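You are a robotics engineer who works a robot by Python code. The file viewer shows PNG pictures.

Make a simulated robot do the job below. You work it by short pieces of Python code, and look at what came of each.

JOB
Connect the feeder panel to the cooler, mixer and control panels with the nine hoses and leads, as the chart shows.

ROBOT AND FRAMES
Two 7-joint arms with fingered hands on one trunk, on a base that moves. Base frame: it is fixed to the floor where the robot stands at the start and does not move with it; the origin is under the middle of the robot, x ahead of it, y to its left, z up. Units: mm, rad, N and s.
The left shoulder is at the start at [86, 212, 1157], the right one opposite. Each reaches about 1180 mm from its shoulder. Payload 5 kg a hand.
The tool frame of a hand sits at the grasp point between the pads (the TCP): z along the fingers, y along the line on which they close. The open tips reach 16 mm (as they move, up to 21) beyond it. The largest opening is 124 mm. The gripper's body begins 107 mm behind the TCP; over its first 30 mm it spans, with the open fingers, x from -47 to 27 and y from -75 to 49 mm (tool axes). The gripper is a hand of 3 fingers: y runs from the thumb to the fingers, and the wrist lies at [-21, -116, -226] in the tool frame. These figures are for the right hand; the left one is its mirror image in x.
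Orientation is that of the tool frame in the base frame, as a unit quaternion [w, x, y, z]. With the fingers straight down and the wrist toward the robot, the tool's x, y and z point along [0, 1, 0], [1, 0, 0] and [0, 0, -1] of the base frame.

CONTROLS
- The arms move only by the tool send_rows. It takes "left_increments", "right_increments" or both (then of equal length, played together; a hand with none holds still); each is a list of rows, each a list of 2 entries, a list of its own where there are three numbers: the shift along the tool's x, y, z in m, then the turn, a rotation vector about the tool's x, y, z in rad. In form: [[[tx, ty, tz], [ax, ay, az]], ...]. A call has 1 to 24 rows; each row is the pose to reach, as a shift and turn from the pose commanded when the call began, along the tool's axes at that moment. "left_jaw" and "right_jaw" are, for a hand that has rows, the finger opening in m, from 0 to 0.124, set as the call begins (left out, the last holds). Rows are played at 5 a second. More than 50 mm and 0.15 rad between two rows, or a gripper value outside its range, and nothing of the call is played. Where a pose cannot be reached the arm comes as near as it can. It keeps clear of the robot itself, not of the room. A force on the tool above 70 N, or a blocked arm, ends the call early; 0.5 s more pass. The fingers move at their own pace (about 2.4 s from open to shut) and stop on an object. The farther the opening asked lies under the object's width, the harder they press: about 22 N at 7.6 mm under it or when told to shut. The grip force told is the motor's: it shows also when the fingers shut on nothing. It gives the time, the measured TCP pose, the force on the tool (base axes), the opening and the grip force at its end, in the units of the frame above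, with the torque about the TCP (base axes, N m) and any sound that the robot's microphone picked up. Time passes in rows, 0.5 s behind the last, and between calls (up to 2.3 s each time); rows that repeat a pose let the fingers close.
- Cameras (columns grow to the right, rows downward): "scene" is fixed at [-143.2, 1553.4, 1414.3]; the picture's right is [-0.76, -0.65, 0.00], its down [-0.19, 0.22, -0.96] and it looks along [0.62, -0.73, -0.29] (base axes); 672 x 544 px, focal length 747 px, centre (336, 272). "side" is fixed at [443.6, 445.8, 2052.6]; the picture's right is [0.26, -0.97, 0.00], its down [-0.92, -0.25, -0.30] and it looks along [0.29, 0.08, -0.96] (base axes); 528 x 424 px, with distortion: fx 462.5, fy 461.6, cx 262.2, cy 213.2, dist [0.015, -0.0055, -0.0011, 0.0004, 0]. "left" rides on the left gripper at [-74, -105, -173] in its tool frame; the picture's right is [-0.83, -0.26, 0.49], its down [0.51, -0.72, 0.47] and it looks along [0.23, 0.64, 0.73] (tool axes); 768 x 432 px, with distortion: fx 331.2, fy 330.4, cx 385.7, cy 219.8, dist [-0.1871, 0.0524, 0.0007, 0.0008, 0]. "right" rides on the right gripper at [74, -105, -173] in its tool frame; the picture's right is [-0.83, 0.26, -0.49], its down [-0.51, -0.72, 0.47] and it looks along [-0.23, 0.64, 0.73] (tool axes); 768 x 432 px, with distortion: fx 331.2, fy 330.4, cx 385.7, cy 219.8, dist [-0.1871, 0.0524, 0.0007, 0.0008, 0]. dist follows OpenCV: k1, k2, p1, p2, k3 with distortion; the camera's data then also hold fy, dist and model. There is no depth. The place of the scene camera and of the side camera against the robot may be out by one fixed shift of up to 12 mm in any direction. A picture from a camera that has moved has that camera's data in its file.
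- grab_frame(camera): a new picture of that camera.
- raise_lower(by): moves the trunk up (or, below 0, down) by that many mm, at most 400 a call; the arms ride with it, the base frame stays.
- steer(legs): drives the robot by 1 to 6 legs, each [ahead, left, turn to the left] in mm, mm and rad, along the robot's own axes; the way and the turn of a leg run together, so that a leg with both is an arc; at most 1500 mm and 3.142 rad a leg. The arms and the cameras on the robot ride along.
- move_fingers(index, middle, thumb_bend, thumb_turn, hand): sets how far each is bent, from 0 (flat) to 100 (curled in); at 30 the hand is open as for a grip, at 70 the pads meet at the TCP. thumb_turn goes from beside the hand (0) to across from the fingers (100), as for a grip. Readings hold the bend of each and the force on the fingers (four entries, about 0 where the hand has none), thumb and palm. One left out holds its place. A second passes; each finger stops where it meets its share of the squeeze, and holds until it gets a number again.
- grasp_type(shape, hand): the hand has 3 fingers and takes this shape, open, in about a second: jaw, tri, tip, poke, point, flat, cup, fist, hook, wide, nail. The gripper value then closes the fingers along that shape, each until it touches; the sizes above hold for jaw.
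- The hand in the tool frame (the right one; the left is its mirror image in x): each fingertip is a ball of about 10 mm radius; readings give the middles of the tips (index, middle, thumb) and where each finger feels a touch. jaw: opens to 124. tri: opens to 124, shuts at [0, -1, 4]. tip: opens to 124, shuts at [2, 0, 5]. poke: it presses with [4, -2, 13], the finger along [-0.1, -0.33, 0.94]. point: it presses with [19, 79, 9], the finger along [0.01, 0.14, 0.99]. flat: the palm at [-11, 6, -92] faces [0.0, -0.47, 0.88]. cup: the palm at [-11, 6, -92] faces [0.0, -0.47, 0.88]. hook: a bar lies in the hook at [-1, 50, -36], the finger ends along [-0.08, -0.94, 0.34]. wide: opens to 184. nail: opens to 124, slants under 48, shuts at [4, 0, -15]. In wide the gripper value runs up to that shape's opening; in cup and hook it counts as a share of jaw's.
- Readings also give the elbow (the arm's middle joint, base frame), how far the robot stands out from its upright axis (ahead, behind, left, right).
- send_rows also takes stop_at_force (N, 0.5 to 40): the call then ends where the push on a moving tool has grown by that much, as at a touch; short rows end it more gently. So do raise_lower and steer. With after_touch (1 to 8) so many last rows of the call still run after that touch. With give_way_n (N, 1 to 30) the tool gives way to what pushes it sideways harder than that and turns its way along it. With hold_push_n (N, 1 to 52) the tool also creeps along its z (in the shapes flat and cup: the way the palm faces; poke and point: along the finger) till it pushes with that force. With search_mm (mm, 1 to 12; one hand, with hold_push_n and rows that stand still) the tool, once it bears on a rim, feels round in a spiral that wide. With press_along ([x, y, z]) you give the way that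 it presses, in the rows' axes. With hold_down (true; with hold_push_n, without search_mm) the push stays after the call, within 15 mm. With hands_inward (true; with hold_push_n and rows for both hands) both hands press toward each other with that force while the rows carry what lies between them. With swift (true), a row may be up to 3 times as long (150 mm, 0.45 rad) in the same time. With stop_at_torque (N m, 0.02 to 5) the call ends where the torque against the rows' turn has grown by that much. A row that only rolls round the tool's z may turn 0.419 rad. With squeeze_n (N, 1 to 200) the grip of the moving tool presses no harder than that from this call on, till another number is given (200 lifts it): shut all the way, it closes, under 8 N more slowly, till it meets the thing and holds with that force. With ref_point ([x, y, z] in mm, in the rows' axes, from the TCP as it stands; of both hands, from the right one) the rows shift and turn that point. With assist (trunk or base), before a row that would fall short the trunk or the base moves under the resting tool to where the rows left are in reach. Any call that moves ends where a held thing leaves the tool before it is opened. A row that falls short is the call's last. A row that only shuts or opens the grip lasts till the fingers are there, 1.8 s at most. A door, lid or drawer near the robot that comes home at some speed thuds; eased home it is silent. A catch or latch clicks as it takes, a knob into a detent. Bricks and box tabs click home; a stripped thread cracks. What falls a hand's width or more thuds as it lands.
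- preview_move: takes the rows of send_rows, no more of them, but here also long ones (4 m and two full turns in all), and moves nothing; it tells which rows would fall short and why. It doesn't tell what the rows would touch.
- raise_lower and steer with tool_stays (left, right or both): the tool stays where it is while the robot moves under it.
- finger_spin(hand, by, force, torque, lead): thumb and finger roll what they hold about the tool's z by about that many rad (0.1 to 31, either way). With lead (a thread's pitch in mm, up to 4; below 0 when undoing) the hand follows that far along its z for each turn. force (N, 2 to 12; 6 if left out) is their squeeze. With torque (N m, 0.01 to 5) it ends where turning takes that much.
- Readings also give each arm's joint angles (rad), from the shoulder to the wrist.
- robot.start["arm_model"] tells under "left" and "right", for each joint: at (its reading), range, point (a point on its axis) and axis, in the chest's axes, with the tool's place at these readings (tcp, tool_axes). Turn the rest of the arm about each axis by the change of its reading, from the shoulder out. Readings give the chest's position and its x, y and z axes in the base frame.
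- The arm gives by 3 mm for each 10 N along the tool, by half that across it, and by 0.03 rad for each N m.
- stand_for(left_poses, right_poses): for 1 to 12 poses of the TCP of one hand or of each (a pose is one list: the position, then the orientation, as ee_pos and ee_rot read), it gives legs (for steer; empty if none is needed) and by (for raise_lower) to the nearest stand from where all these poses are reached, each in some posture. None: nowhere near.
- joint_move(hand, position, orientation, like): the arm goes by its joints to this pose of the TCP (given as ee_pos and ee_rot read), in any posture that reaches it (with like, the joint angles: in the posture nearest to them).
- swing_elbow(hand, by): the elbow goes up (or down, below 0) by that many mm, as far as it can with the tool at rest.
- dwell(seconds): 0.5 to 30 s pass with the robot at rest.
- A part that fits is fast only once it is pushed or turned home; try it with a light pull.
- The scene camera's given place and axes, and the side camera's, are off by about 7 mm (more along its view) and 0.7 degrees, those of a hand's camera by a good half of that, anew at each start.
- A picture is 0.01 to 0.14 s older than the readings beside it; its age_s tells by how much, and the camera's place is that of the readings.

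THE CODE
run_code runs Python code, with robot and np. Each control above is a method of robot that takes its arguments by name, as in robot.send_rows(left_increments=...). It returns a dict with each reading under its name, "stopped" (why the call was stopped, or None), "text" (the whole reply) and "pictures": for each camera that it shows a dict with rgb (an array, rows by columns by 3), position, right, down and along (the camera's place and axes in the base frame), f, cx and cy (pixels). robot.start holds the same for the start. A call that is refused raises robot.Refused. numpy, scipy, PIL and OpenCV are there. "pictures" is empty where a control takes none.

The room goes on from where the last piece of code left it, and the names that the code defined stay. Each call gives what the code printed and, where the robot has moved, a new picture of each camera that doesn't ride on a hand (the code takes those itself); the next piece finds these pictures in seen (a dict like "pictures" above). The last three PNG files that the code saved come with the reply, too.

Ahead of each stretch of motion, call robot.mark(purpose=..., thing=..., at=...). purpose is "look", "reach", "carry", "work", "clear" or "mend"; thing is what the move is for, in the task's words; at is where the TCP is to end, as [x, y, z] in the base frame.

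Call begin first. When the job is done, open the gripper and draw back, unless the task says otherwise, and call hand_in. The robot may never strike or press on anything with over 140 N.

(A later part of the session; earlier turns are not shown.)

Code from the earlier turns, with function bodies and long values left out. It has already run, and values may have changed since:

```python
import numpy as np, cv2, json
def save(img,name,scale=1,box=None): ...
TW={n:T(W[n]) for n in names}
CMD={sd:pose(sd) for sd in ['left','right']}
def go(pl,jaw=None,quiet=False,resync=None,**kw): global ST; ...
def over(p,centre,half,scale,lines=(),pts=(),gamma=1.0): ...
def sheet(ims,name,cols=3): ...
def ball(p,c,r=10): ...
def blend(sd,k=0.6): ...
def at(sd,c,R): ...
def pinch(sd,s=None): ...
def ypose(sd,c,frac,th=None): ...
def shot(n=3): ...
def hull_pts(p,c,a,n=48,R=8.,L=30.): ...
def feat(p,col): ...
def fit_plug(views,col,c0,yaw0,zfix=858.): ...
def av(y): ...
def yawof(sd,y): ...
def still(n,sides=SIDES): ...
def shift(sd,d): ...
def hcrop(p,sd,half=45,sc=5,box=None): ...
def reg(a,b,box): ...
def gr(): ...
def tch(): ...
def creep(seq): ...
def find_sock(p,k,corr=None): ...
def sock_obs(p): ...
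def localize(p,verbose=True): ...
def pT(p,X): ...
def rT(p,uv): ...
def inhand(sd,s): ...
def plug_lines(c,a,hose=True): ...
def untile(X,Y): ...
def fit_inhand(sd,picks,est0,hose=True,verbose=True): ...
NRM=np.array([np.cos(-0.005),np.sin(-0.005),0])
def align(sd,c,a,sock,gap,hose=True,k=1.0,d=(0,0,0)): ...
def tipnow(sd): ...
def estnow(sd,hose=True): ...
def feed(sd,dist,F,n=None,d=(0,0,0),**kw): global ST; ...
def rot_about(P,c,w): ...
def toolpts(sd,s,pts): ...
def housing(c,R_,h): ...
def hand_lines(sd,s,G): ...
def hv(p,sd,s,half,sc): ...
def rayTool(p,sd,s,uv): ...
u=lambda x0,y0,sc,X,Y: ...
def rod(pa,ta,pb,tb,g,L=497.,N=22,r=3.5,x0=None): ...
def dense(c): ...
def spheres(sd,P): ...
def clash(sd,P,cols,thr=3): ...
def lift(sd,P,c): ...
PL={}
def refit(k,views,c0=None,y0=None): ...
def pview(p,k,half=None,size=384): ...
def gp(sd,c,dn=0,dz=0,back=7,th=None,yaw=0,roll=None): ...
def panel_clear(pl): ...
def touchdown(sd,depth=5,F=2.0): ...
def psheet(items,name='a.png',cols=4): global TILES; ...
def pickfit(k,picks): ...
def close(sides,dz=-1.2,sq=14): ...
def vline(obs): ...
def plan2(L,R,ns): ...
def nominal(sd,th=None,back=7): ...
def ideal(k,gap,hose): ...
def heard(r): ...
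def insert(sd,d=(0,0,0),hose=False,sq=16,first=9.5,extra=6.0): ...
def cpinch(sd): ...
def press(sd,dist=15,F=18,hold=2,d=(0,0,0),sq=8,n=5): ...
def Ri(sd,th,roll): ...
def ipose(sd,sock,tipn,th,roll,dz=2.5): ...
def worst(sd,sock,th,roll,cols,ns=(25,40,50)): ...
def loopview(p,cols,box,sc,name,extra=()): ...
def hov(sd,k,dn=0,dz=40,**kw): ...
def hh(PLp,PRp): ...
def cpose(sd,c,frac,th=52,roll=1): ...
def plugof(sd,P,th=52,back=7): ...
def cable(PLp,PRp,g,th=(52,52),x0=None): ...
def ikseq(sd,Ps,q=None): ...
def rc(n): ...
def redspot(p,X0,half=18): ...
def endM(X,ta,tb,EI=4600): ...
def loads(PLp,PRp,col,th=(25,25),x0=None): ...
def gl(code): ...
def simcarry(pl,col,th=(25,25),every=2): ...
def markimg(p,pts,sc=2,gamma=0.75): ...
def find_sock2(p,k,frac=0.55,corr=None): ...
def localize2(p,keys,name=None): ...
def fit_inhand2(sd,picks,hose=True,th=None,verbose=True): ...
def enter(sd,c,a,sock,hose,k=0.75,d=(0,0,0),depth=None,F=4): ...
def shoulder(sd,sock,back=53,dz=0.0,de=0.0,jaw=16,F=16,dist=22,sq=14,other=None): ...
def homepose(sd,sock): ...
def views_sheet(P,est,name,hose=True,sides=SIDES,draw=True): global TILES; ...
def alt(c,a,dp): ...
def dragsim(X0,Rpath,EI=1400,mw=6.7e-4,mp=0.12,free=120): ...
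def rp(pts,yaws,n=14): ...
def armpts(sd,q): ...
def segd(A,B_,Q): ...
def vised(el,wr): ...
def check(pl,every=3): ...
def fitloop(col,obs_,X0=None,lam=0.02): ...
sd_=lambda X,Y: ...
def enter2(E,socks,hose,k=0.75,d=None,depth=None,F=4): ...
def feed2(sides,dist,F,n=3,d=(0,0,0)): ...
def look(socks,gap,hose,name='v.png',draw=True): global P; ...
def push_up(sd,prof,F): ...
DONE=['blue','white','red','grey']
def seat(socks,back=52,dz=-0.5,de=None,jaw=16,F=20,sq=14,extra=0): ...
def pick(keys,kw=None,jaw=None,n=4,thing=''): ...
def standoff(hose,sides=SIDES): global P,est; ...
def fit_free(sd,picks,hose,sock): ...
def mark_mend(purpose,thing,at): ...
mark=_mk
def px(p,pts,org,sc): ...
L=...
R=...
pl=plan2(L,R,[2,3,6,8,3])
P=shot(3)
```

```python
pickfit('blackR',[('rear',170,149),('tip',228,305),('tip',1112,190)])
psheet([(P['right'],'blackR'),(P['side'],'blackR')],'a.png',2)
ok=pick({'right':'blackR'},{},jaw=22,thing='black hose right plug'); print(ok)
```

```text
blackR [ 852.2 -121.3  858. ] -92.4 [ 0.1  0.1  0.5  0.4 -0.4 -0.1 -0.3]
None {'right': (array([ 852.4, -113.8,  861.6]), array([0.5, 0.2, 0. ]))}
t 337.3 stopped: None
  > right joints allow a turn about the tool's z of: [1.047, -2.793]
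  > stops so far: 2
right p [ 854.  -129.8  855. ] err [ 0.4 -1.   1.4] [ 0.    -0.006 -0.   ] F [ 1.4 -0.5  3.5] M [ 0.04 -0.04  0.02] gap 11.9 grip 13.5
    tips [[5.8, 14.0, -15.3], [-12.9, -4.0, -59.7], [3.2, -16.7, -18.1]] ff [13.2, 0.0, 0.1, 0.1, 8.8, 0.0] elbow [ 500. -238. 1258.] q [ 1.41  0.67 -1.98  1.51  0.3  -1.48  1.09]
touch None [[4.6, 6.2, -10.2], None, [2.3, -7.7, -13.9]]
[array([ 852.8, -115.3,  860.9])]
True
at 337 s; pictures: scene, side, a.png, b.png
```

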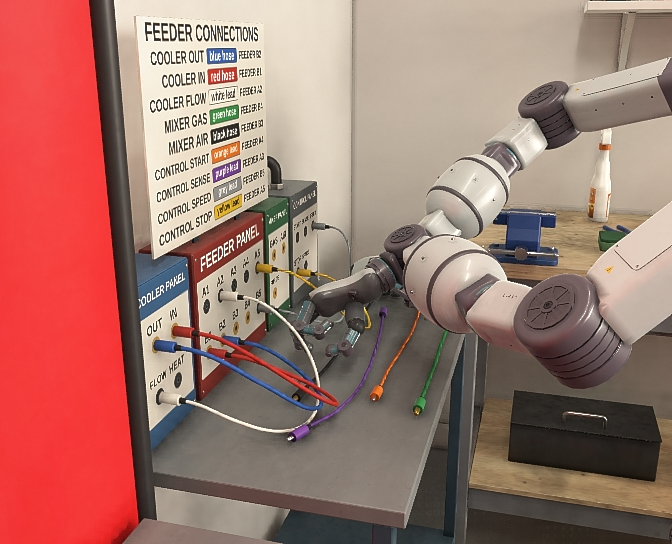

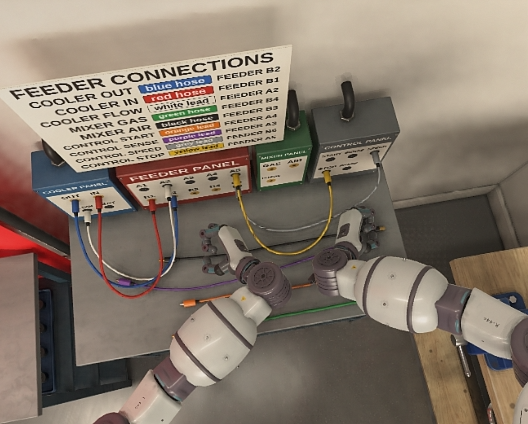

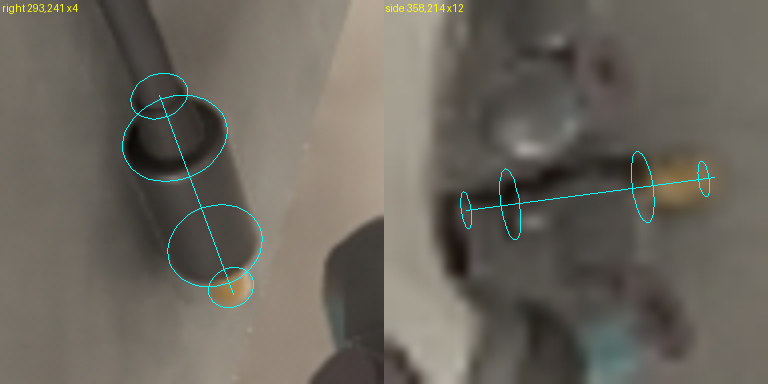

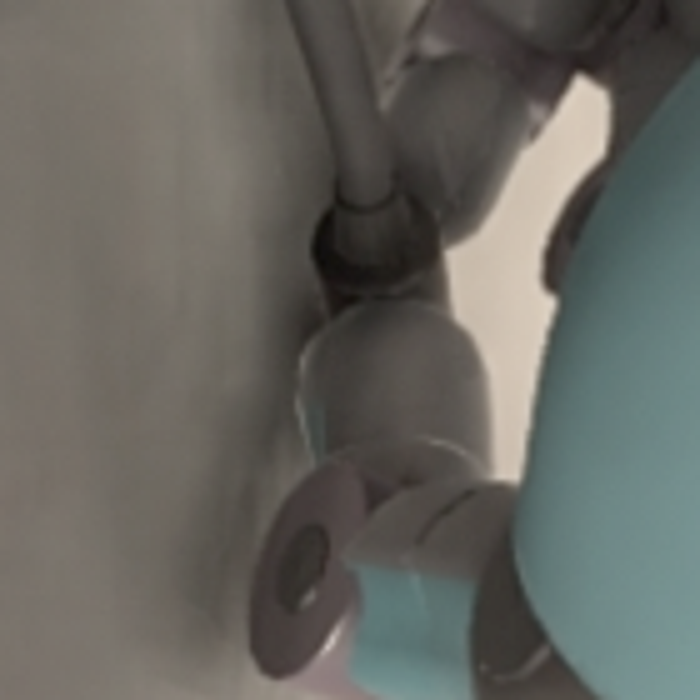

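```python
blend('right',0.7)
R=[shift('right',[-1,-3,7]),shift('right',[-12,-48,10]),shift('right',[-18,-92,10])]
pl=plan2(None,R,[2,3,4]); panel_clear(pl); assert check(pl)
mark('carry','black hose drawn out from under the loops',R[-1][0])
r=go(pl); tch()
P=shot(3)
for c_ in P: localize(P[c_],False)
PL['blackL']=(np.array([860,332,858.]),np.radians(85))
psheet([(P['left'],'blackL'),(P['scene'],'blackL'),(P['side'],'blackL')],'a.png',3)
```

```text
right max step 18.9 0.0
{'right': {'panel': 94.7, 'table': 5.5, 'post': 676, 'grey': (11, 'mMCP', 125)}}
rows 9 hand-hand 27 vise 165 {'right': ('elbow lowest', [502.0, -241.0, 1258.0], [1.44, 0.83, -2.01, 1.57, 0.26, -1.38, 1.07])} 
t 339.7 stopped: None
  > right joints allow a turn about the tool's z of: [2.094, -3.665]
  > stops so far: 2
right p [ 834.  -220.6  863.8] err [-1.9  0.9 -0.8] [-0.003  0.003 -0.001] F [ 0.7 -0.7 -0.5] M [-0.01  0.   -0.02] gap 9.4 grip 6.4
    tips [[4.3, 14.1, -13.9], [-12.8, -2.5, -70.2], [3.1, -15.9, -17.2]] ff [5.5, 0.1, 0.0, 0.0, 5.4, 0.0] elbow [ 461. -297. 1280.] q [ 1.44  0.83 -2.01  1.57  0.26 -1.39  1.07]
touch None [[4.1, 7.6, -14.1], None, [4.5, -8.2, -15.2]]
at 340 s; pictures: scene, side, a.png
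```

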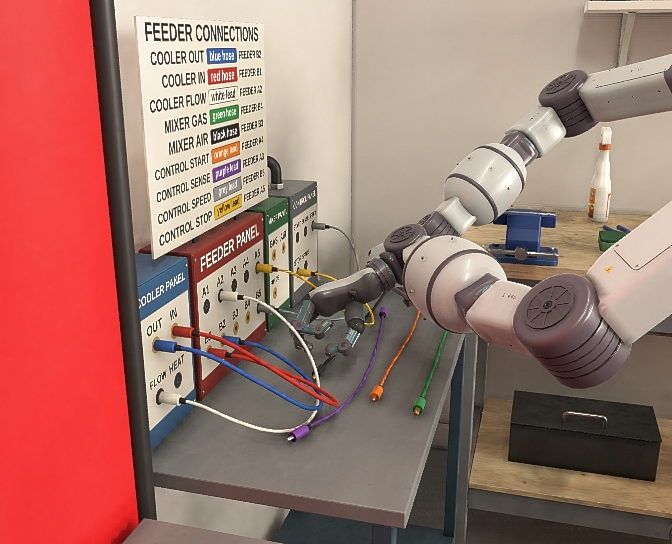

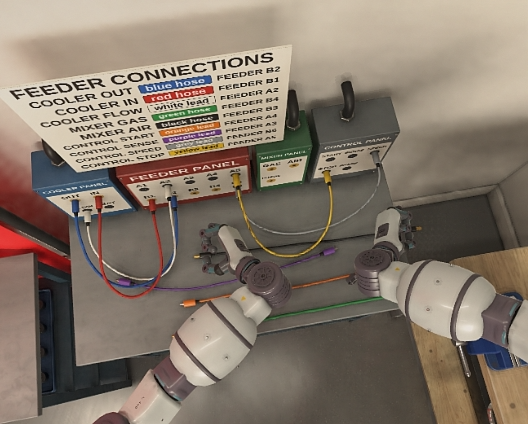

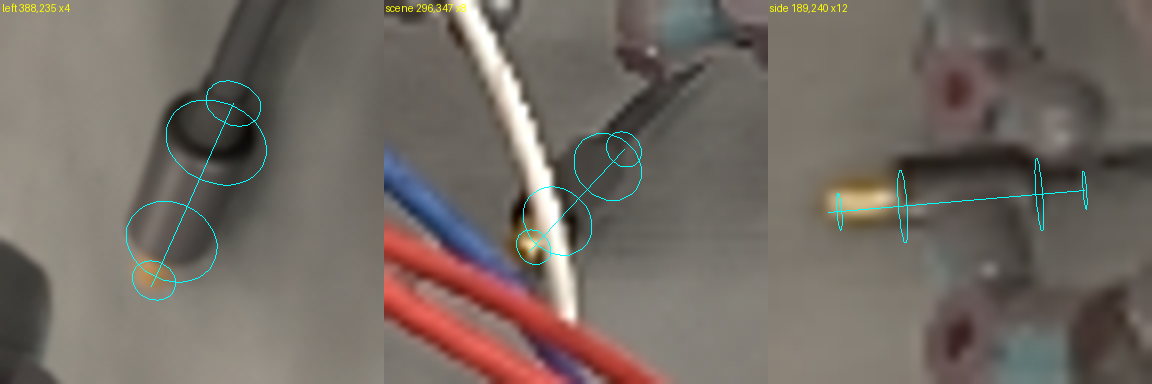

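```python
pickfit('blackL',[('rear',212,127),('tip',148,281),('tip',527,246),('tip',824,204)])
psheet([(P['left'],'blackL'),(P['scene'],'blackL'),(P['side'],'blackL')],'a.png',3)
ok=pick({'left':'blackL'},{},jaw=22,thing='black hose left plug'); print(ok)
print(np.linalg.norm(pinch('left')-pinch('right')))
```

```text
blackL [862.2 331.8 858. ] 86.7 [-0.3  0.1  0.2 -0.1 -1.   1.5  1.3  0.8  0.2]
None {'left': (array([862.1, 324.2, 860.5]), array([-0.2, -0.5,  0.2]))}
t 342.1 stopped: None
  > left joints allow a turn about the tool's z of: [2.269, -1.396]
  > stops so far: 2
left p [865.  338.8 854.2] err [ 0.6 -0.3  0.6] [ 0.001 -0.005  0.007] F [0.5 1.3 3.5] M [-0.   -0.05  0.04] gap 10.8 grip 14.4
    tips [[-5.6, 14.2, -15.2], [11.7, -5.1, -59.8], [-3.1, -16.7, -18.9]] ff [12.4, 0.1, 0.0, 0.0, 8.2, 0.0] elbow [ 457.  524. 1044.] q [ 0.88  0.2  -1.14  1.32 -0.32 -1.66  0.55]
touch [[-5.3, 6.3, -9.7], None, [-3.3, -8.1, -14.9]] [[4.7, 7.3, -14.4], None, [6.1, -7.6, -15.2]]
[array([862.5, 324.4, 860. ])]
True
531.4603855629549
at 342 s; pictures: scene, side, a.png, b.png
```

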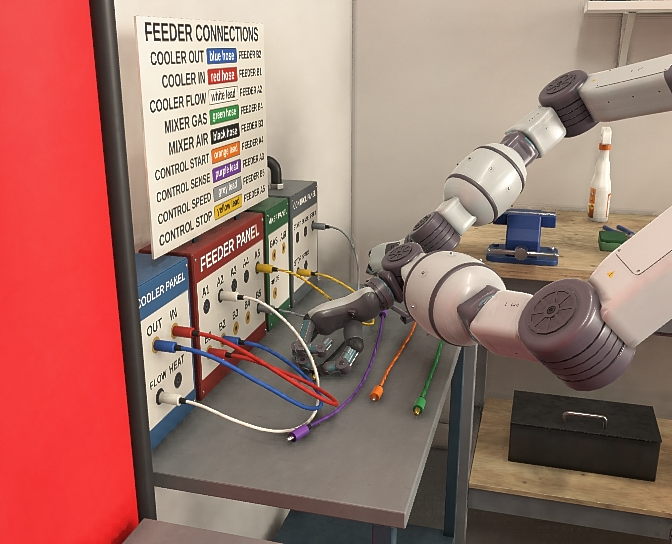

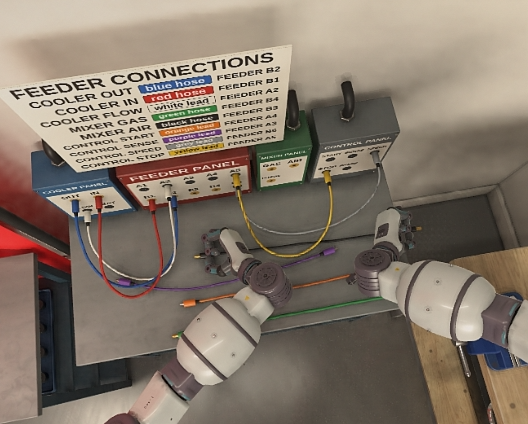

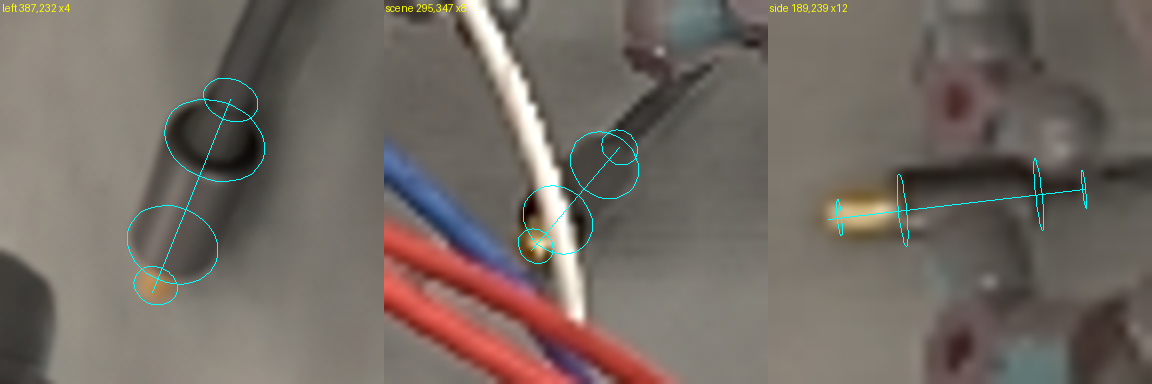

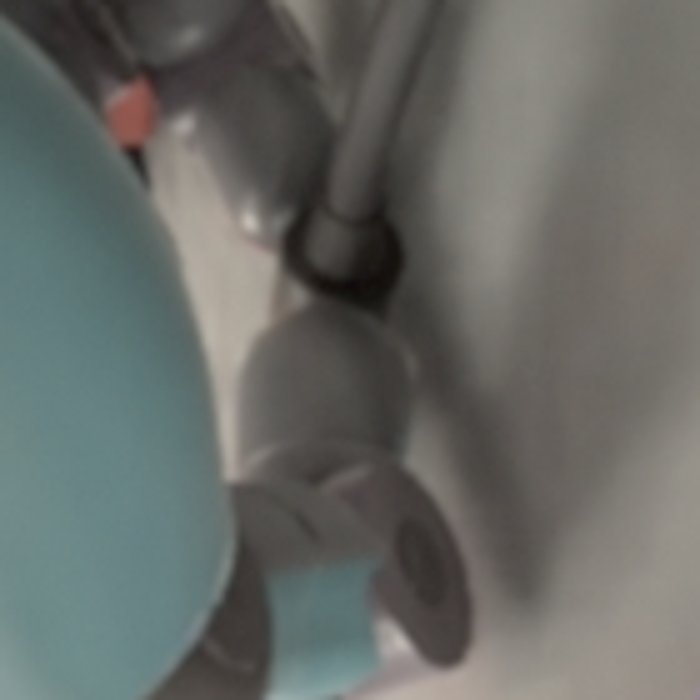

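```python
for col,a,b in (('black','B3','AIR'),('green','B4','GAS'),('red','IN','B1'),('blue','OUT','B2')):
    mm,X=loads(ipose('left',a,60,52,0),ipose('right',b,60,52,0),col,(52,52)); print(col,mm,X[::4].round().tolist())
```

```text
black [(-27, 18), (-36, -10)] [[939.0, 332.0, 922.0], [853.0, 313.0, 906.0], [791.0, 252.0, 891.0], [777.0, 167.0, 909.0], [818.0, 102.0, 954.0], [894.0, 76.0, 995.0]]
green [(-38, -8), (-27, 19)] [[939.0, 275.0, 922.0], [852.0, 274.0, 899.0], [776.0, 236.0, 876.0], [756.0, 159.0, 905.0], [812.0, 121.0, 960.0], [894.0, 126.0, 996.0]]
red [(-21, -25), (-42, 14)] [[941.0, 553.0, 1002.0], [853.0, 566.0, 986.0], [777.0, 566.0, 940.0], [752.0, 509.0, 883.0], [813.0, 449.0, 881.0], [896.0, 441.0, 914.0]]
blue [(-34, -1), (-30, -8)] [[941.0, 609.0, 1002.0], [855.0, 605.0, 978.0], [788.0, 571.0, 929.0], [769.0, 495.0, 890.0], [815.0, 421.0, 892.0], [895.0, 390.0, 916.0]]
at 342 s; pictures: none, as the robot has not moved
```

```python
Rp=ipose('right','AIR',60,52,0)
for n_,e_,z_,fr,th in [(930,331,1000,1,52),(920,331,1000,1,72),(900,340,1040,0.8,72),(880,350,1060,0.7,72),(850,360,1060,0.6,72),(850,380,1080,0.5,77),(880,340,1080,0.8,82),(830,380,1040,0.5,67),(820,400,1020,0.4,62),(800,420,1010,0.35,62),(850,420,1010,0.45,62),(900,331,1100,0.9,82)]:
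    Lp=cpose('left',[n_,e_,z_],fr,th,0); mm,X=loads(Lp,Rp,'black',(52,52)); print((n_,e_,z_,fr,th),mm,'low',X[X[:,2].argmin()].round(),'hh',hh(Lp,Rp)[0],{c:round(np.linalg.norm(X[:,None]-dense(c)[0][None],axis=2).min()) for c in ('yellow','white')})
print('R pitched')
for th in (52,60,68):
    Rp_=cpose('right',TW['AIR']-NRM*60+[0,0,2-(th-52)*0.6],1,th,0)
    for n_,e_,z_,fr,thl in [(920,331,1000,1,72),(850,360,1060,0.6,72)]:
        print(th,(n_,e_,z_),loads(cpose('left',[n_,e_,z_],fr,thl,0),Rp_,'black',(52,52))[0])
```

```text
(930, 331, 1000, 1, 52) [(-33, 14), (-33, -8)] low [760. 192. 933.] hh 123 {'yellow': 82, 'white': 60}
(920, 331, 1000, 1, 72) [(-23, 16), (-40, -8)] low [767. 209. 905.] hh 127 {'yellow': 64, 'white': 60}
(900, 340, 1040, 0.8, 72) [(-24, 1), (-38, -2)] low [758. 182. 924.] hh 131 {'yellow': 76, 'white': 81}
(880, 350, 1060, 0.7, 72) [(-25, -3), (-37, -2)] low [759. 160. 935.] hh 146 {'yellow': 82, 'white': 100}
(850, 360, 1060, 0.6, 72) [(-25, -3), (-36, -1)] low [753. 153. 936.] hh 162 {'yellow': 85, 'white': 113}
(850, 380, 1080, 0.5, 77) [(-23, -6), (-35, -6)] low [760. 168. 942.] hh 174 {'yellow': 84, 'white': 121}
(880, 340, 1080, 0.8, 82) [(-20, 2), (-38, -6)] low [764. 167. 934.] hh 141 {'yellow': 78, 'white': 116}
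(830, 380, 1040, 0.5, 67) [(-27, -2), (-35, -1)] low [742. 172. 934.] hh 179 {'yellow': 86, 'white': 108}
(820, 400, 1020, 0.4, 62) [(-29, -4), (-35, -3)] low [745. 175. 932.] hh 193 {'yellow': 84, 'white': 99}
(800, 420, 1010, 0.35, 62) [(-26, 2), (-34, -9)] low [747. 183. 932.] hh 216 {'yellow': 83, 'white': 107}
(850, 420, 1010, 0.45, 62) [(-26, 1), (-34, -11)] low [760. 195. 931.] hh 205 {'yellow': 78, 'white': 72}
(900, 331, 1100, 0.9, 82) [(-20, 4), (-36, -10)] low [769. 179. 944.] hh 136 {'yellow': 80, 'white': 125}
R pitched
52 (920, 331, 1000) [(-23, 16), (-39, -8)]
52 (850, 360, 1060) [(-25, -3), (-36, -1)]
60 (920, 331, 1000) [(-26, 15), (-35, -8)]
60 (850, 360, 1060) [(-27, -3), (-32, -3)]
68 (920, 331, 1000) [(-28, 14), (-30, -9)]
68 (850, 360, 1060) [(-30, -1), (-26, -5)]
at 342 s; pictures: none, as the robot has not moved
```

```python
import itertools
out=[]
for n_,e_,z_,fr,th in itertools.product((760,820,880),(380,430,480),(1000,1060,1130),(0.0,0.2,0.45),(52,67,82)):
    Lp=cpose('left',[n_,e_,z_],fr,th,0)
    if np.linalg.norm(np.array([n_,e_,z_])-(TW['AIR']-NRM*60))>470: continue
    mm,X=loads(Lp,Rp,'black',(52,52)); ln=np.linalg.norm(np.diff(X,axis=0),axis=1).sum()
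    out.append((max(abs(mm[0][0]),abs(mm[1][0])),(n_,e_,z_,fr,th),mm,round(ln),X[X[:,2].argmin()].round().tolist()))
out.sort(key=lambda x:x[0])
for o in out[:25]: print(o)
```

```text
(9, (760, 480, 1130, 0.2, 82), [(-7, 25), (-9, -56)], 498, [843.0, 128.0, 998.0])
(12, (820, 480, 1130, 0.45, 82), [(-12, 35), (-11, -58)], 498, [833.0, 150.0, 996.0])
(13, (760, 480, 1130, 0.0, 82), [(-8, 3), (-13, -50)], 498, [829.0, 144.0, 993.0])
(13, (760, 480, 1130, 0.45, 82), [(-13, 62), (-3, -70)], 499, [895.0, 87.0, 1002.0])
(14, (880, 480, 1130, 0.45, 82), [(-11, 20), (-14, -57)], 498, [837.0, 152.0, 993.0])
(16, (820, 480, 1130, 0.2, 82), [(-11, 7), (-16, -48)], 498, [820.0, 165.0, 990.0])
(18, (760, 480, 1060, 0.45, 67), [(-18, 53), (-16, -55)], 498, [790.0, 199.0, 985.0])
(19, (760, 430, 1130, 0.45, 82), [(-19, 28), (-18, -34)], 497, [802.0, 143.0, 986.0])
(19, (880, 480, 1130, 0.2, 82), [(-12, -4), (-19, -49)], 497, [828.0, 170.0, 986.0])
(20, (760, 480, 1060, 0.45, 82), [(-4, 55), (-20, -59)], 498, [785.0, 224.0, 977.0])
(20, (820, 480, 1130, 0.0, 82), [(-14, -9), (-20, -45)], 497, [821.0, 165.0, 985.0])
(22, (760, 480, 1060, 0.2, 67), [(-17, 17), (-22, -41)], 498, [787.0, 191.0, 975.0])
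(22, (820, 480, 1060, 0.45, 67), [(-19, 30), (-22, -46)], 498, [795.0, 199.0, 976.0])
(22, (880, 480, 1130, 0.0, 82), [(-17, -17), (-22, -47)], 497, [831.0, 171.0, 982.0])
(23, (760, 430, 1130, 0.2, 82), [(-18, 4), (-23, -25)], 497, [786.0, 154.0, 978.0])
(23, (760, 480, 1000, 0.45, 52), [(-21, 51), (-23, -49)], 498, [764.0, 232.0, 969.0])
(23, (820, 430, 1130, 0.45, 82), [(-18, 12), (-23, -30)], 497, [792.0, 162.0, 978.0])
(24, (760, 480, 1130, 0.0, 67), [(-24, 1), (-11, -44)], 497, [840.0, 122.0, 997.0])
(24, (760, 480, 1130, 0.2, 67), [(-24, 23), (-6, -52)], 498, [857.0, 109.0, 1000.0])
(25, (760, 480, 1060, 0.2, 82), [(-2, 21), (-25, -47)], 498, [784.0, 217.0, 967.0])
(25, (820, 480, 1130, 0.2, 67), [(-25, 5), (-13, -43)], 497, [840.0, 123.0, 995.0])
(25, (880, 430, 1130, 0.45, 82), [(-18, 1), (-25, -30)], 497, [801.0, 170.0, 975.0])
(25, (880, 480, 1060, 0.45, 67), [(-19, 16), (-25, -44)], 497, [806.0, 204.0, 970.0])
(25, (880, 480, 1130, 0.45, 67), [(-25, 19), (-10, -53)], 498, [845.0, 130.0, 998.0])
(26, (760, 430, 1060, 0.45, 67), [(-24, 26), (-26, -24)], 497, [754.0, 181.0, 965.0])
at 342 s; pictures: none, as the robot has not moved
```

```python
blend('left',0.7); blend('right',0.5)
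print(pinch('left').round(),pinch('right').round())
frL=1-PL['blackL'][1]/(np.pi/2); frR=1+PL['blackR'][1]/(np.pi/2); print(frL,frR)
L=[cpose('left',[858,321,884],0.04,53,2),cpose('left',[833,319,914],0.06,56,2),cpose('left',[800,326,962],0.14,60,1),cpose('left',[785,372,1040],0.26,68,0),cpose('left',[790,412,1092],0.34,75,0),cpose('left',[795,422,1105],0.36,77,0)]
R=[cpose('right',[832,-205,890],-0.02,53,2),cpose('right',[812,-198,920],0.03,56,2),cpose('right',[792,-168,968],0.14,60,1),cpose('right',[825,-62,1035],0.5,62,0),cpose('right',[905,52,1022],0.92,57,0),ipose('right','AIR',60,52,0)]
pl=plan2(L,R,[2,3,4,6,7,4]); panel_clear(pl); print(check(pl)); simcarry(pl,'black',(52,52))
```

```text
[862. 324. 860.] [ 833. -206.  869.]
0.036733884680735795 -0.026673827718797005
left max step 17.0 0.042
right max step 25.9 0.112
{'left': {'panel': 88.8, 'table': 13.3, 'post': 349}, 'right': {'panel': 49.9, 'table': 20.8, 'post': 604}}
rows 26 hand-hand 87 vise 170 {'left': ('elbow lowest', [458.0, 524.0, 1046.0], [1.05, 0.67, -1.29, 2.07, -0.33, -1.65, 0.05]), 'right': ('elbow lowest', [459.0, -300.0, 1282.0], [1.71, 0.76, -2.09, 1.5, -0.2, 0.02, 0.67])} 
True
0 [(-13, -1), (-16, 1)] low [843.  58. 853.] nmin 834.0 len 496.0 {'yellow': 21} 104
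2 [(-21, 0), (-23, 0)] low [835.  58. 853.] nmin 828.0 len 497.0 {'yellow': 17} 96
4 [(-25, 0), (-27, -2)] low [813.  60. 858.] nmin 809.0 len 497.0 {'yellow': 9} 90
6 [(-28, 0), (-29, -1)] low [786.  67. 868.] nmin 785.0 len 497.0 {} 87
8 [(-31, -2), (-32, 1)] low [759.  78. 880.] nmin 759.0 len 497.0 {} 89
10 [(-32, -4), (-35, 2)] low [738.  97. 898.] nmin 738.0 len 497.0 {} 100
12 [(-31, -6), (-35, 2)] low [721. 122. 921.] nmin 721.0 len 497.0 {} 120
14 [(-30, -7), (-34, 1)] low [711. 145. 935.] nmin 711.0 len 497.0 {} 143
16 [(-30, -8), (-33, -2)] low [706. 166. 943.] nmin 706.0 len 497.0 {} 169
18 [(-28, -8), (-32, -6)] low [710. 161. 949.] nmin 706.0 len 497.0 {} 200
20 [(-26, -6), (-31, -10)] low [719. 174. 956.] nmin 712.0 len 497.0 {} 208
22 [(-24, -3), (-30, -14)] low [742. 160. 962.] nmin 722.0 len 497.0 {} 212
24 [(-22, 2), (-28, -18)] low [761. 165. 966.] nmin 734.0 len 497.0 {} 220
25 [(-21, 5), (-27, -20)] low [771. 166. 967.] nmin 740.0 len 497.0 {} 227
at 342 s; pictures: none, as the robot has not moved
```

```python
L=[cpose('left',[858,321,884],0.04,55,2),cpose('left',[833,318,916],0.05,61,2),cpose('left',[800,326,970],0.10,70,1),cpose('left',[783,385,1052],0.20,77,0),cpose('left',[782,422,1102],0.30,79,0),cpose('left',[785,430,1115],0.36,79,0)]
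R=[cpose('right',[832,-205,890],-0.02,55,2),cpose('right',[812,-197,922],0.02,61,2),cpose('right',[790,-162,975],0.11,70,1),cpose('right',[820,-55,1040],0.42,72,0),cpose('right',[900,48,1025],0.88,61,0),ipose('right','AIR',60,52,0)]
pl=plan2(L,R,[2,3,4,6,7,4]); panel_clear(pl); print(check(pl)); simcarry(pl,'black',(52,52))
```

```text
left max step 19.4 0.047
right max step 25.1 0.122
{'left': {'panel': 88.8, 'table': 13.1, 'post': 347}, 'right': {'panel': 49.9, 'table': 20.7, 'post': 604}}
rows 26 hand-hand 29 vise 170 {'left': ('elbow lowest', [459.0, 522.0, 1047.0], [1.08, 0.7, -1.33, 2.1, -0.34, -1.67, 0.05]), 'right': ('elbow lowest', [461.0, -297.0, 1281.0], [1.7, 0.77, -2.08, 1.5, -0.4, 0.03, 0.88])} 
True
0 [(-12, -1), (-15, 1)] low [843.  58. 853.] nmin 834.0 len 496.0 {'yellow': 21} 99
2 [(-17, -1), (-19, 0)] low [835.  58. 853.] nmin 828.0 len 496.0 {'yellow': 17} 80
4 [(-20, 0), (-22, -2)] low [816.  60. 855.] nmin 811.0 len 497.0 {'yellow': 10} 61
6 [(-21, 0), (-22, -2)] low [794.  68. 865.] nmin 791.0 len 497.0 {} 40
8 [(-23, 0), (-24, -2)] low [773.  81. 875.] nmin 772.0 len 497.0 {} 29
10 [(-25, -1), (-28, -2)] low [757. 104. 893.] nmin 757.0 len 497.0 {} 35
12 [(-25, -2), (-29, -2)] low [743. 134. 914.] nmin 743.0 len 497.0 {} 54
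14 [(-26, -4), (-28, -3)] low [733. 161. 928.] nmin 733.0 len 497.0 {} 79
16 [(-27, -6), (-28, -5)] low [726. 159. 936.] nmin 725.0 len 497.0 {} 112
18 [(-26, -6), (-28, -8)] low [723. 175. 945.] nmin 720.0 len 497.0 {} 157
20 [(-24, -5), (-27, -13)] low [727. 185. 955.] nmin 720.0 len 497.0 {} 204
22 [(-22, 0), (-27, -18)] low [745. 168. 964.] nmin 725.0 len 497.0 {} 221
24 [(-20, 6), (-25, -23)] low [763. 172. 971.] nmin 734.0 len 497.0 {} 232
25 [(-19, 11), (-24, -26)] low [786. 154. 975.] nmin 739.0 len 497.0 {} 240
at 342 s; pictures: none, as the robot has not moved
```

```python
assert check(pl)
mark('carry','black hose to AIR',R[-1][0])
pa={sd:v[:13] for sd,v in pl.items()}; pb={sd:v[13:] for sd,v in pl.items()}
try:
    r=go({sd:v[:24] for sd,v in pl.items()},quiet=True); print(r['stopped'])
    if not r['stopped']: r=go({sd:v[24:] for sd,v in pl.items()})
except robot.Refused as e: print(e)
tch()
socks={'right':'AIR'}
standoff(True,['right'])
```

```text
rows 26 hand-hand 29 vise 170 {'left': ('elbow lowest', [459.0, 522.0, 1047.0], [1.08, 0.7, -1.33, 2.1, -0.34, -1.67, 0.05]), 'right': ('elbow lowest', [461.0, -297.0, 1281.0], [1.7, 0.77, -2.08, 1.5, -0.4, 0.03, 0.88])} 
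None
t 349.1 stopped: None
  > left joints allow a turn about the tool's z of: [2.967, -3.491]
  > right joints allow a turn about the tool's z of: [4.887, -3.84]
  > stops so far: 2
left p [ 797.   444.  1115.5] err [ 2.4  1.7 -0.8] [ 0.003  0.004 -0.003] F [-0.5 -0.1 -0.3] M [-0.04  0.01  0.03] gap 9.3 grip 6.1
    tips [[-6.3, 13.0, -13.7], [11.9, -3.4, -71.7], [-4.0, -16.7, -17.6]] ff [5.5, 0.0, 0.0, 0.0, 5.2, 0.0] elbow [ 436.  740. 1162.] q [ 1.07  0.7  -1.33  2.1  -0.34 -1.66  0.05]
right p [971.1  75.7 997.7] err [ 0.6  0.7 -0.7] [-0.001 -0.001 -0.004] F [-0.3 -0.1 -1.2] M [ 0.01  0.03 -0.02] gap 8.8 grip 6.8
    tips [[6.2, 14.0, -14.9], [-12.8, -2.5, -70.2], [3.1, -15.9, -17.2]] ff [5.8, 0.0, 0.0, 0.0, 5.6, 0.1] elbow [ 498. -272. 1369.] q [ 1.7   0.76 -2.09  1.5  -0.32  0.02  0.8 ]
touch [[-4.9, 5.8, -14.6], None, [-4.8, -8.9, -15.3]] [[6.3, 7.7, -14.2], None, [4.7, -8.3, -14.1]]
scene ['HEAT', 'A1', 'A3', 'A4', 'B3', 'B4', 'GAS', 'AIR', 'PURGE', 'START'] shift [ 0.   0.  -0.1] [-0.  0.  0.] res 0.16
side ['HEAT', 'A1', 'A3', 'A4', 'B3', 'B4', 'GAS', 'AIR', 'PURGE', 'START', 'SENSE', 'SPARE'] shift [-0.1 -0.   0.1] [-0. -0.  0.] res 0.24
left ['HEAT', 'A1', 'A3', 'A4', 'B3'] shift [-0.1 -0.1 -0.1] [-0.  0. -0.] res 0.15
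right ['HEAT', 'A3', 'B3', 'B4', 'PURGE'] shift [ 0.1 -1.  -1. ] [-0.002  0.001  0.003] res 0.13
{'right': (array([ 963.692,   74.241, 1001.119]), array([ 1.   , -0.004,  0.001]))}
at 349 s; pictures: scene, side, v.png
```

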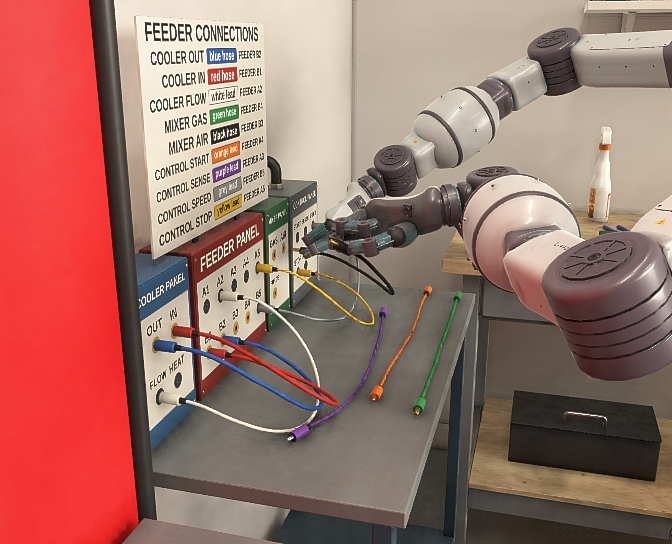

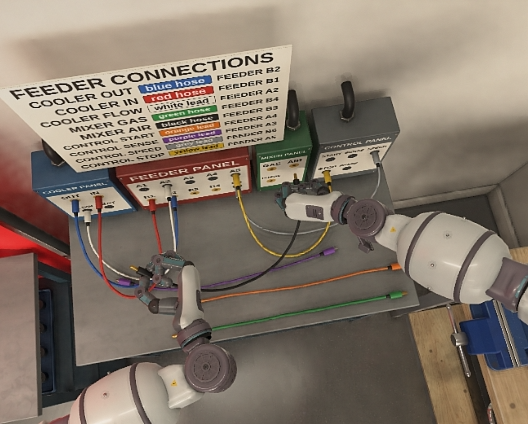

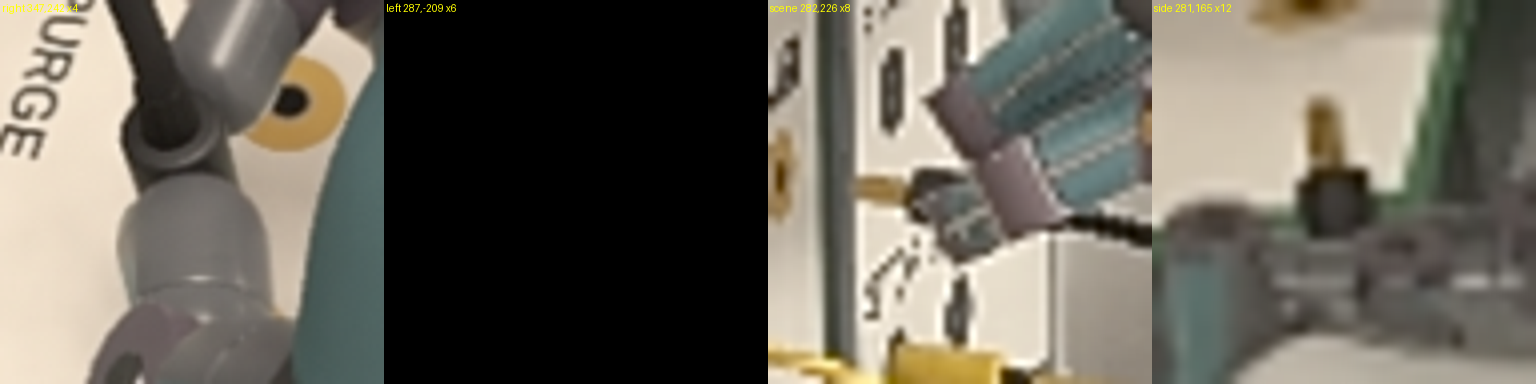

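```python
eR=fit_inhand2('right',[('rear',169,130),('sr',160,101),('tip',852,186),('front',913,193),('tip',1320,95),('front',1333,183)],True)
def chk(sd,e,hose):
    c,a=e; L_=plug_lines(c,a,hose); oth='left' if sd=='right' else 'right'
    ims=[over(P[sd],c,48,5,L_,gamma=0.7),over(P['scene'],c+a*8,24,10,L_,gamma=0.75),over(P['side'],c+a*15,12,20,L_,gamma=0.75)]
    return ims
sheet(chk('right',eR,True),'a.png',3); print(TW['AIR'])
```

```text
right hand shift [ 0.3 -1.4 -0.9] c [964.2  75.2 999.6] yaw,pitch [1.  3.1] tip [ 995.5   75.7 1001.3] res [ 0.5  1.8 -0.4 -1.   0.6 -0.1  0.4  0.1 -0.5  2.   0.7 -2.4  0.1  2.2 -0.7  0.3  0.5]
[1016.081   73.221 1001.783]
at 349 s; pictures: a.png
```

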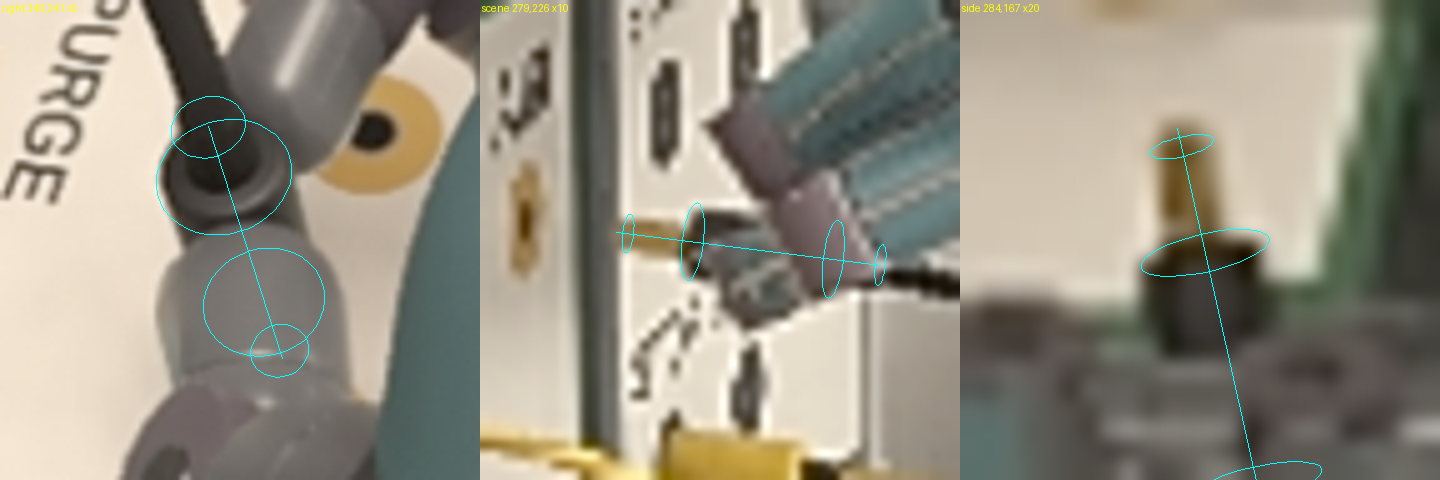

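```python
mark('work','black hose plug into AIR',CMD['right'][0]+NRM*27)
ok=enter2({'right':eR},socks,True); print(ok)
look(socks,-6,True)
```

```text
t 350.8 stopped: None
  > right joints allow a turn about the tool's z of: [4.887, -4.014]
  > stops so far: 2
right p [ 997.3   74.2 1000.3] err [-0.6  1.3  0.5] [-0.003 -0.003 -0.001] F [-2.9 -1.8  0.3] M [ 0.01 -0.02 -0.03] gap 9.2 grip 9.7
    tips [[6.2, 14.0, -14.9], [-12.8, -2.5, -70.2], [3.1, -15.9, -17.2]] ff [6.4, 0.1, 0.0, 0.1, 6.4, 0.0] elbow [ 511. -250. 1373.] q [ 1.72  0.7  -2.12  1.4  -0.28  0.08  0.83]
right planned 27.5 went 26.2 touch [[4.7, 7.2, -14.1], None, [2.6, -8.0, -12.7]]
False
at 351 s; pictures: scene, side, v.png
```

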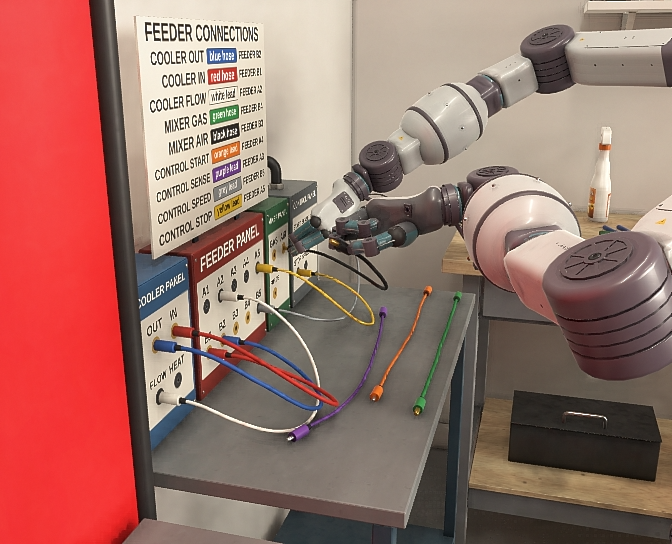

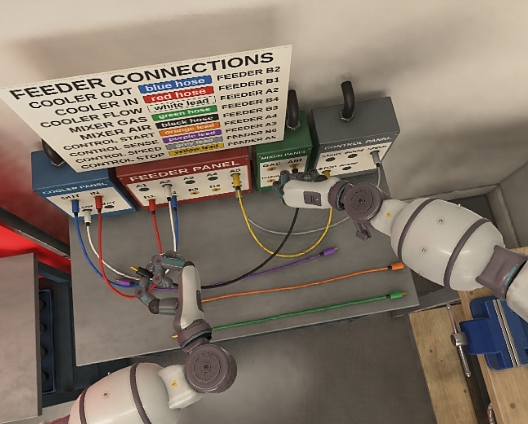

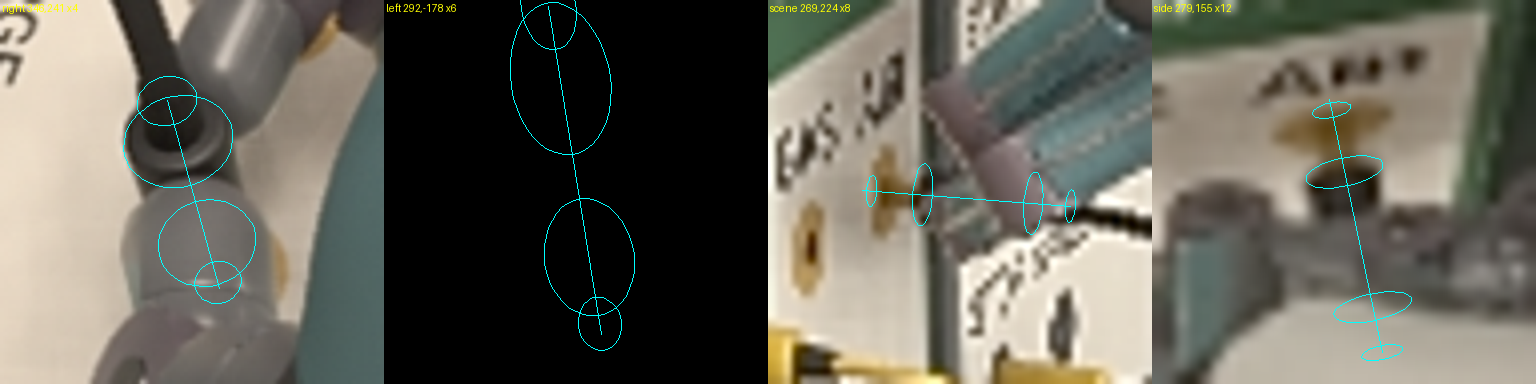

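```python
r=feed2(['right'],7,8,d=(0,-0.5,0.2))
look(socks,-11,True)
```

```text
t 351.9 stopped: None
  > right joints allow a turn about the tool's z of: [4.887, -4.014]
  > stops so far: 2
right p [1003.1   74.2  999.6] err [-1.9  1.8 -0.4] [-0.003 -0.001  0.001] F [-4.4  0.3 -1.1] M [ 0.01 -0.03  0.01] gap 9.2 grip 13.6
    tips [[6.2, 14.0, -14.9], [-12.8, -2.5, -70.2], [4.0, -16.2, -17.0]] ff [14.2, 0.0, 0.0, 0.1, 13.9, 0.0] elbow [ 512. -249. 1373.] q [ 1.71  0.7  -2.11  1.38 -0.28  0.1   0.83]
right moved [ 5.7  0.  -0.7] touch [[2.0, 6.8, -9.8], None, [2.0, -7.9, -11.2]]
[]
at 352 s; pictures: scene, side, v.png
```

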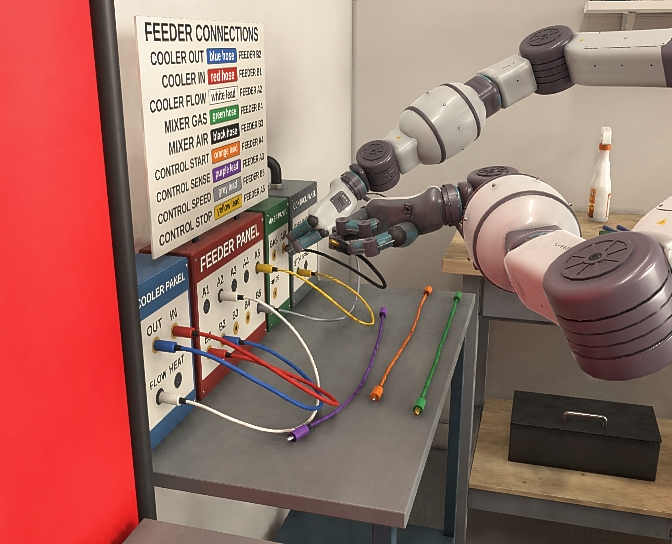

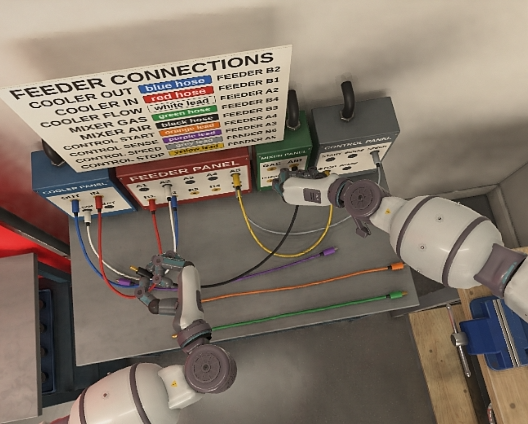

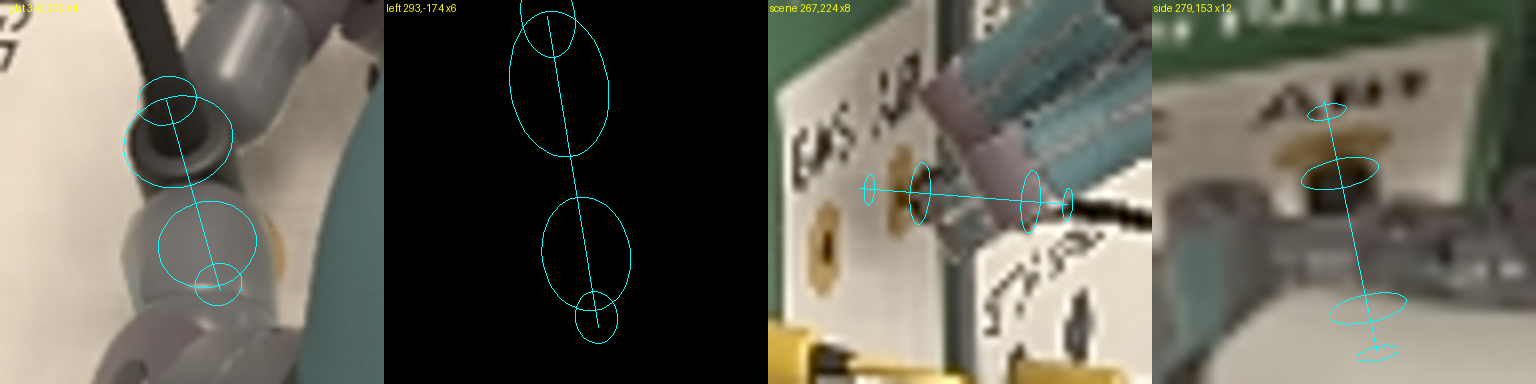

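```python
blend('right',0.4)
res=seat(socks,extra=2); print(res); tch()
look(socks,-16.3,True)
```

```text
right pinch [ 988.9   72.9 1006.1] shift [-26.8   0.   -4.8]
t 357.2 stopped: stopped in row 7 (right hand): the force on the tool changed by as much as was asked; the commanded pose now lies on the row's line, as far along as the tool got
  > right joints allow a turn about the tool's z of: [4.887, -4.014]
  > heard: snap
  > stops so far: 2
  > stopped in row 7 (right hand): the force on the tool changed by as much as was asked; the commanded pose now lies on the row's line, as far along as the tool got
right p [987.6  75.1 997.4] err [-14.8   2.1  -1.6] [ 0.002  0.003 -0.001] F [-8.8 -0.7  0.5] M [-0.03 -0.04 -0.04] gap 0.0 grip 13.5
    tips [[6.0, 7.6, -14.2], [-13.4, -2.5, -70.9], [3.9, -11.7, -16.8]] ff [0.0, 0.0, 0.0, 0.1, 0.0, 0.1] elbow [ 511. -256. 1372.] q [ 1.72  0.71 -2.13  1.43 -0.28  0.07  0.83]
right ['heard: snap'] [8.9 2.6 2.3]
{'right': True}
touch [[-4.8, 5.8, -13.7], None, [-3.8, -8.9, -13.2]] None
at 357 s; pictures: scene, side, v.png
```

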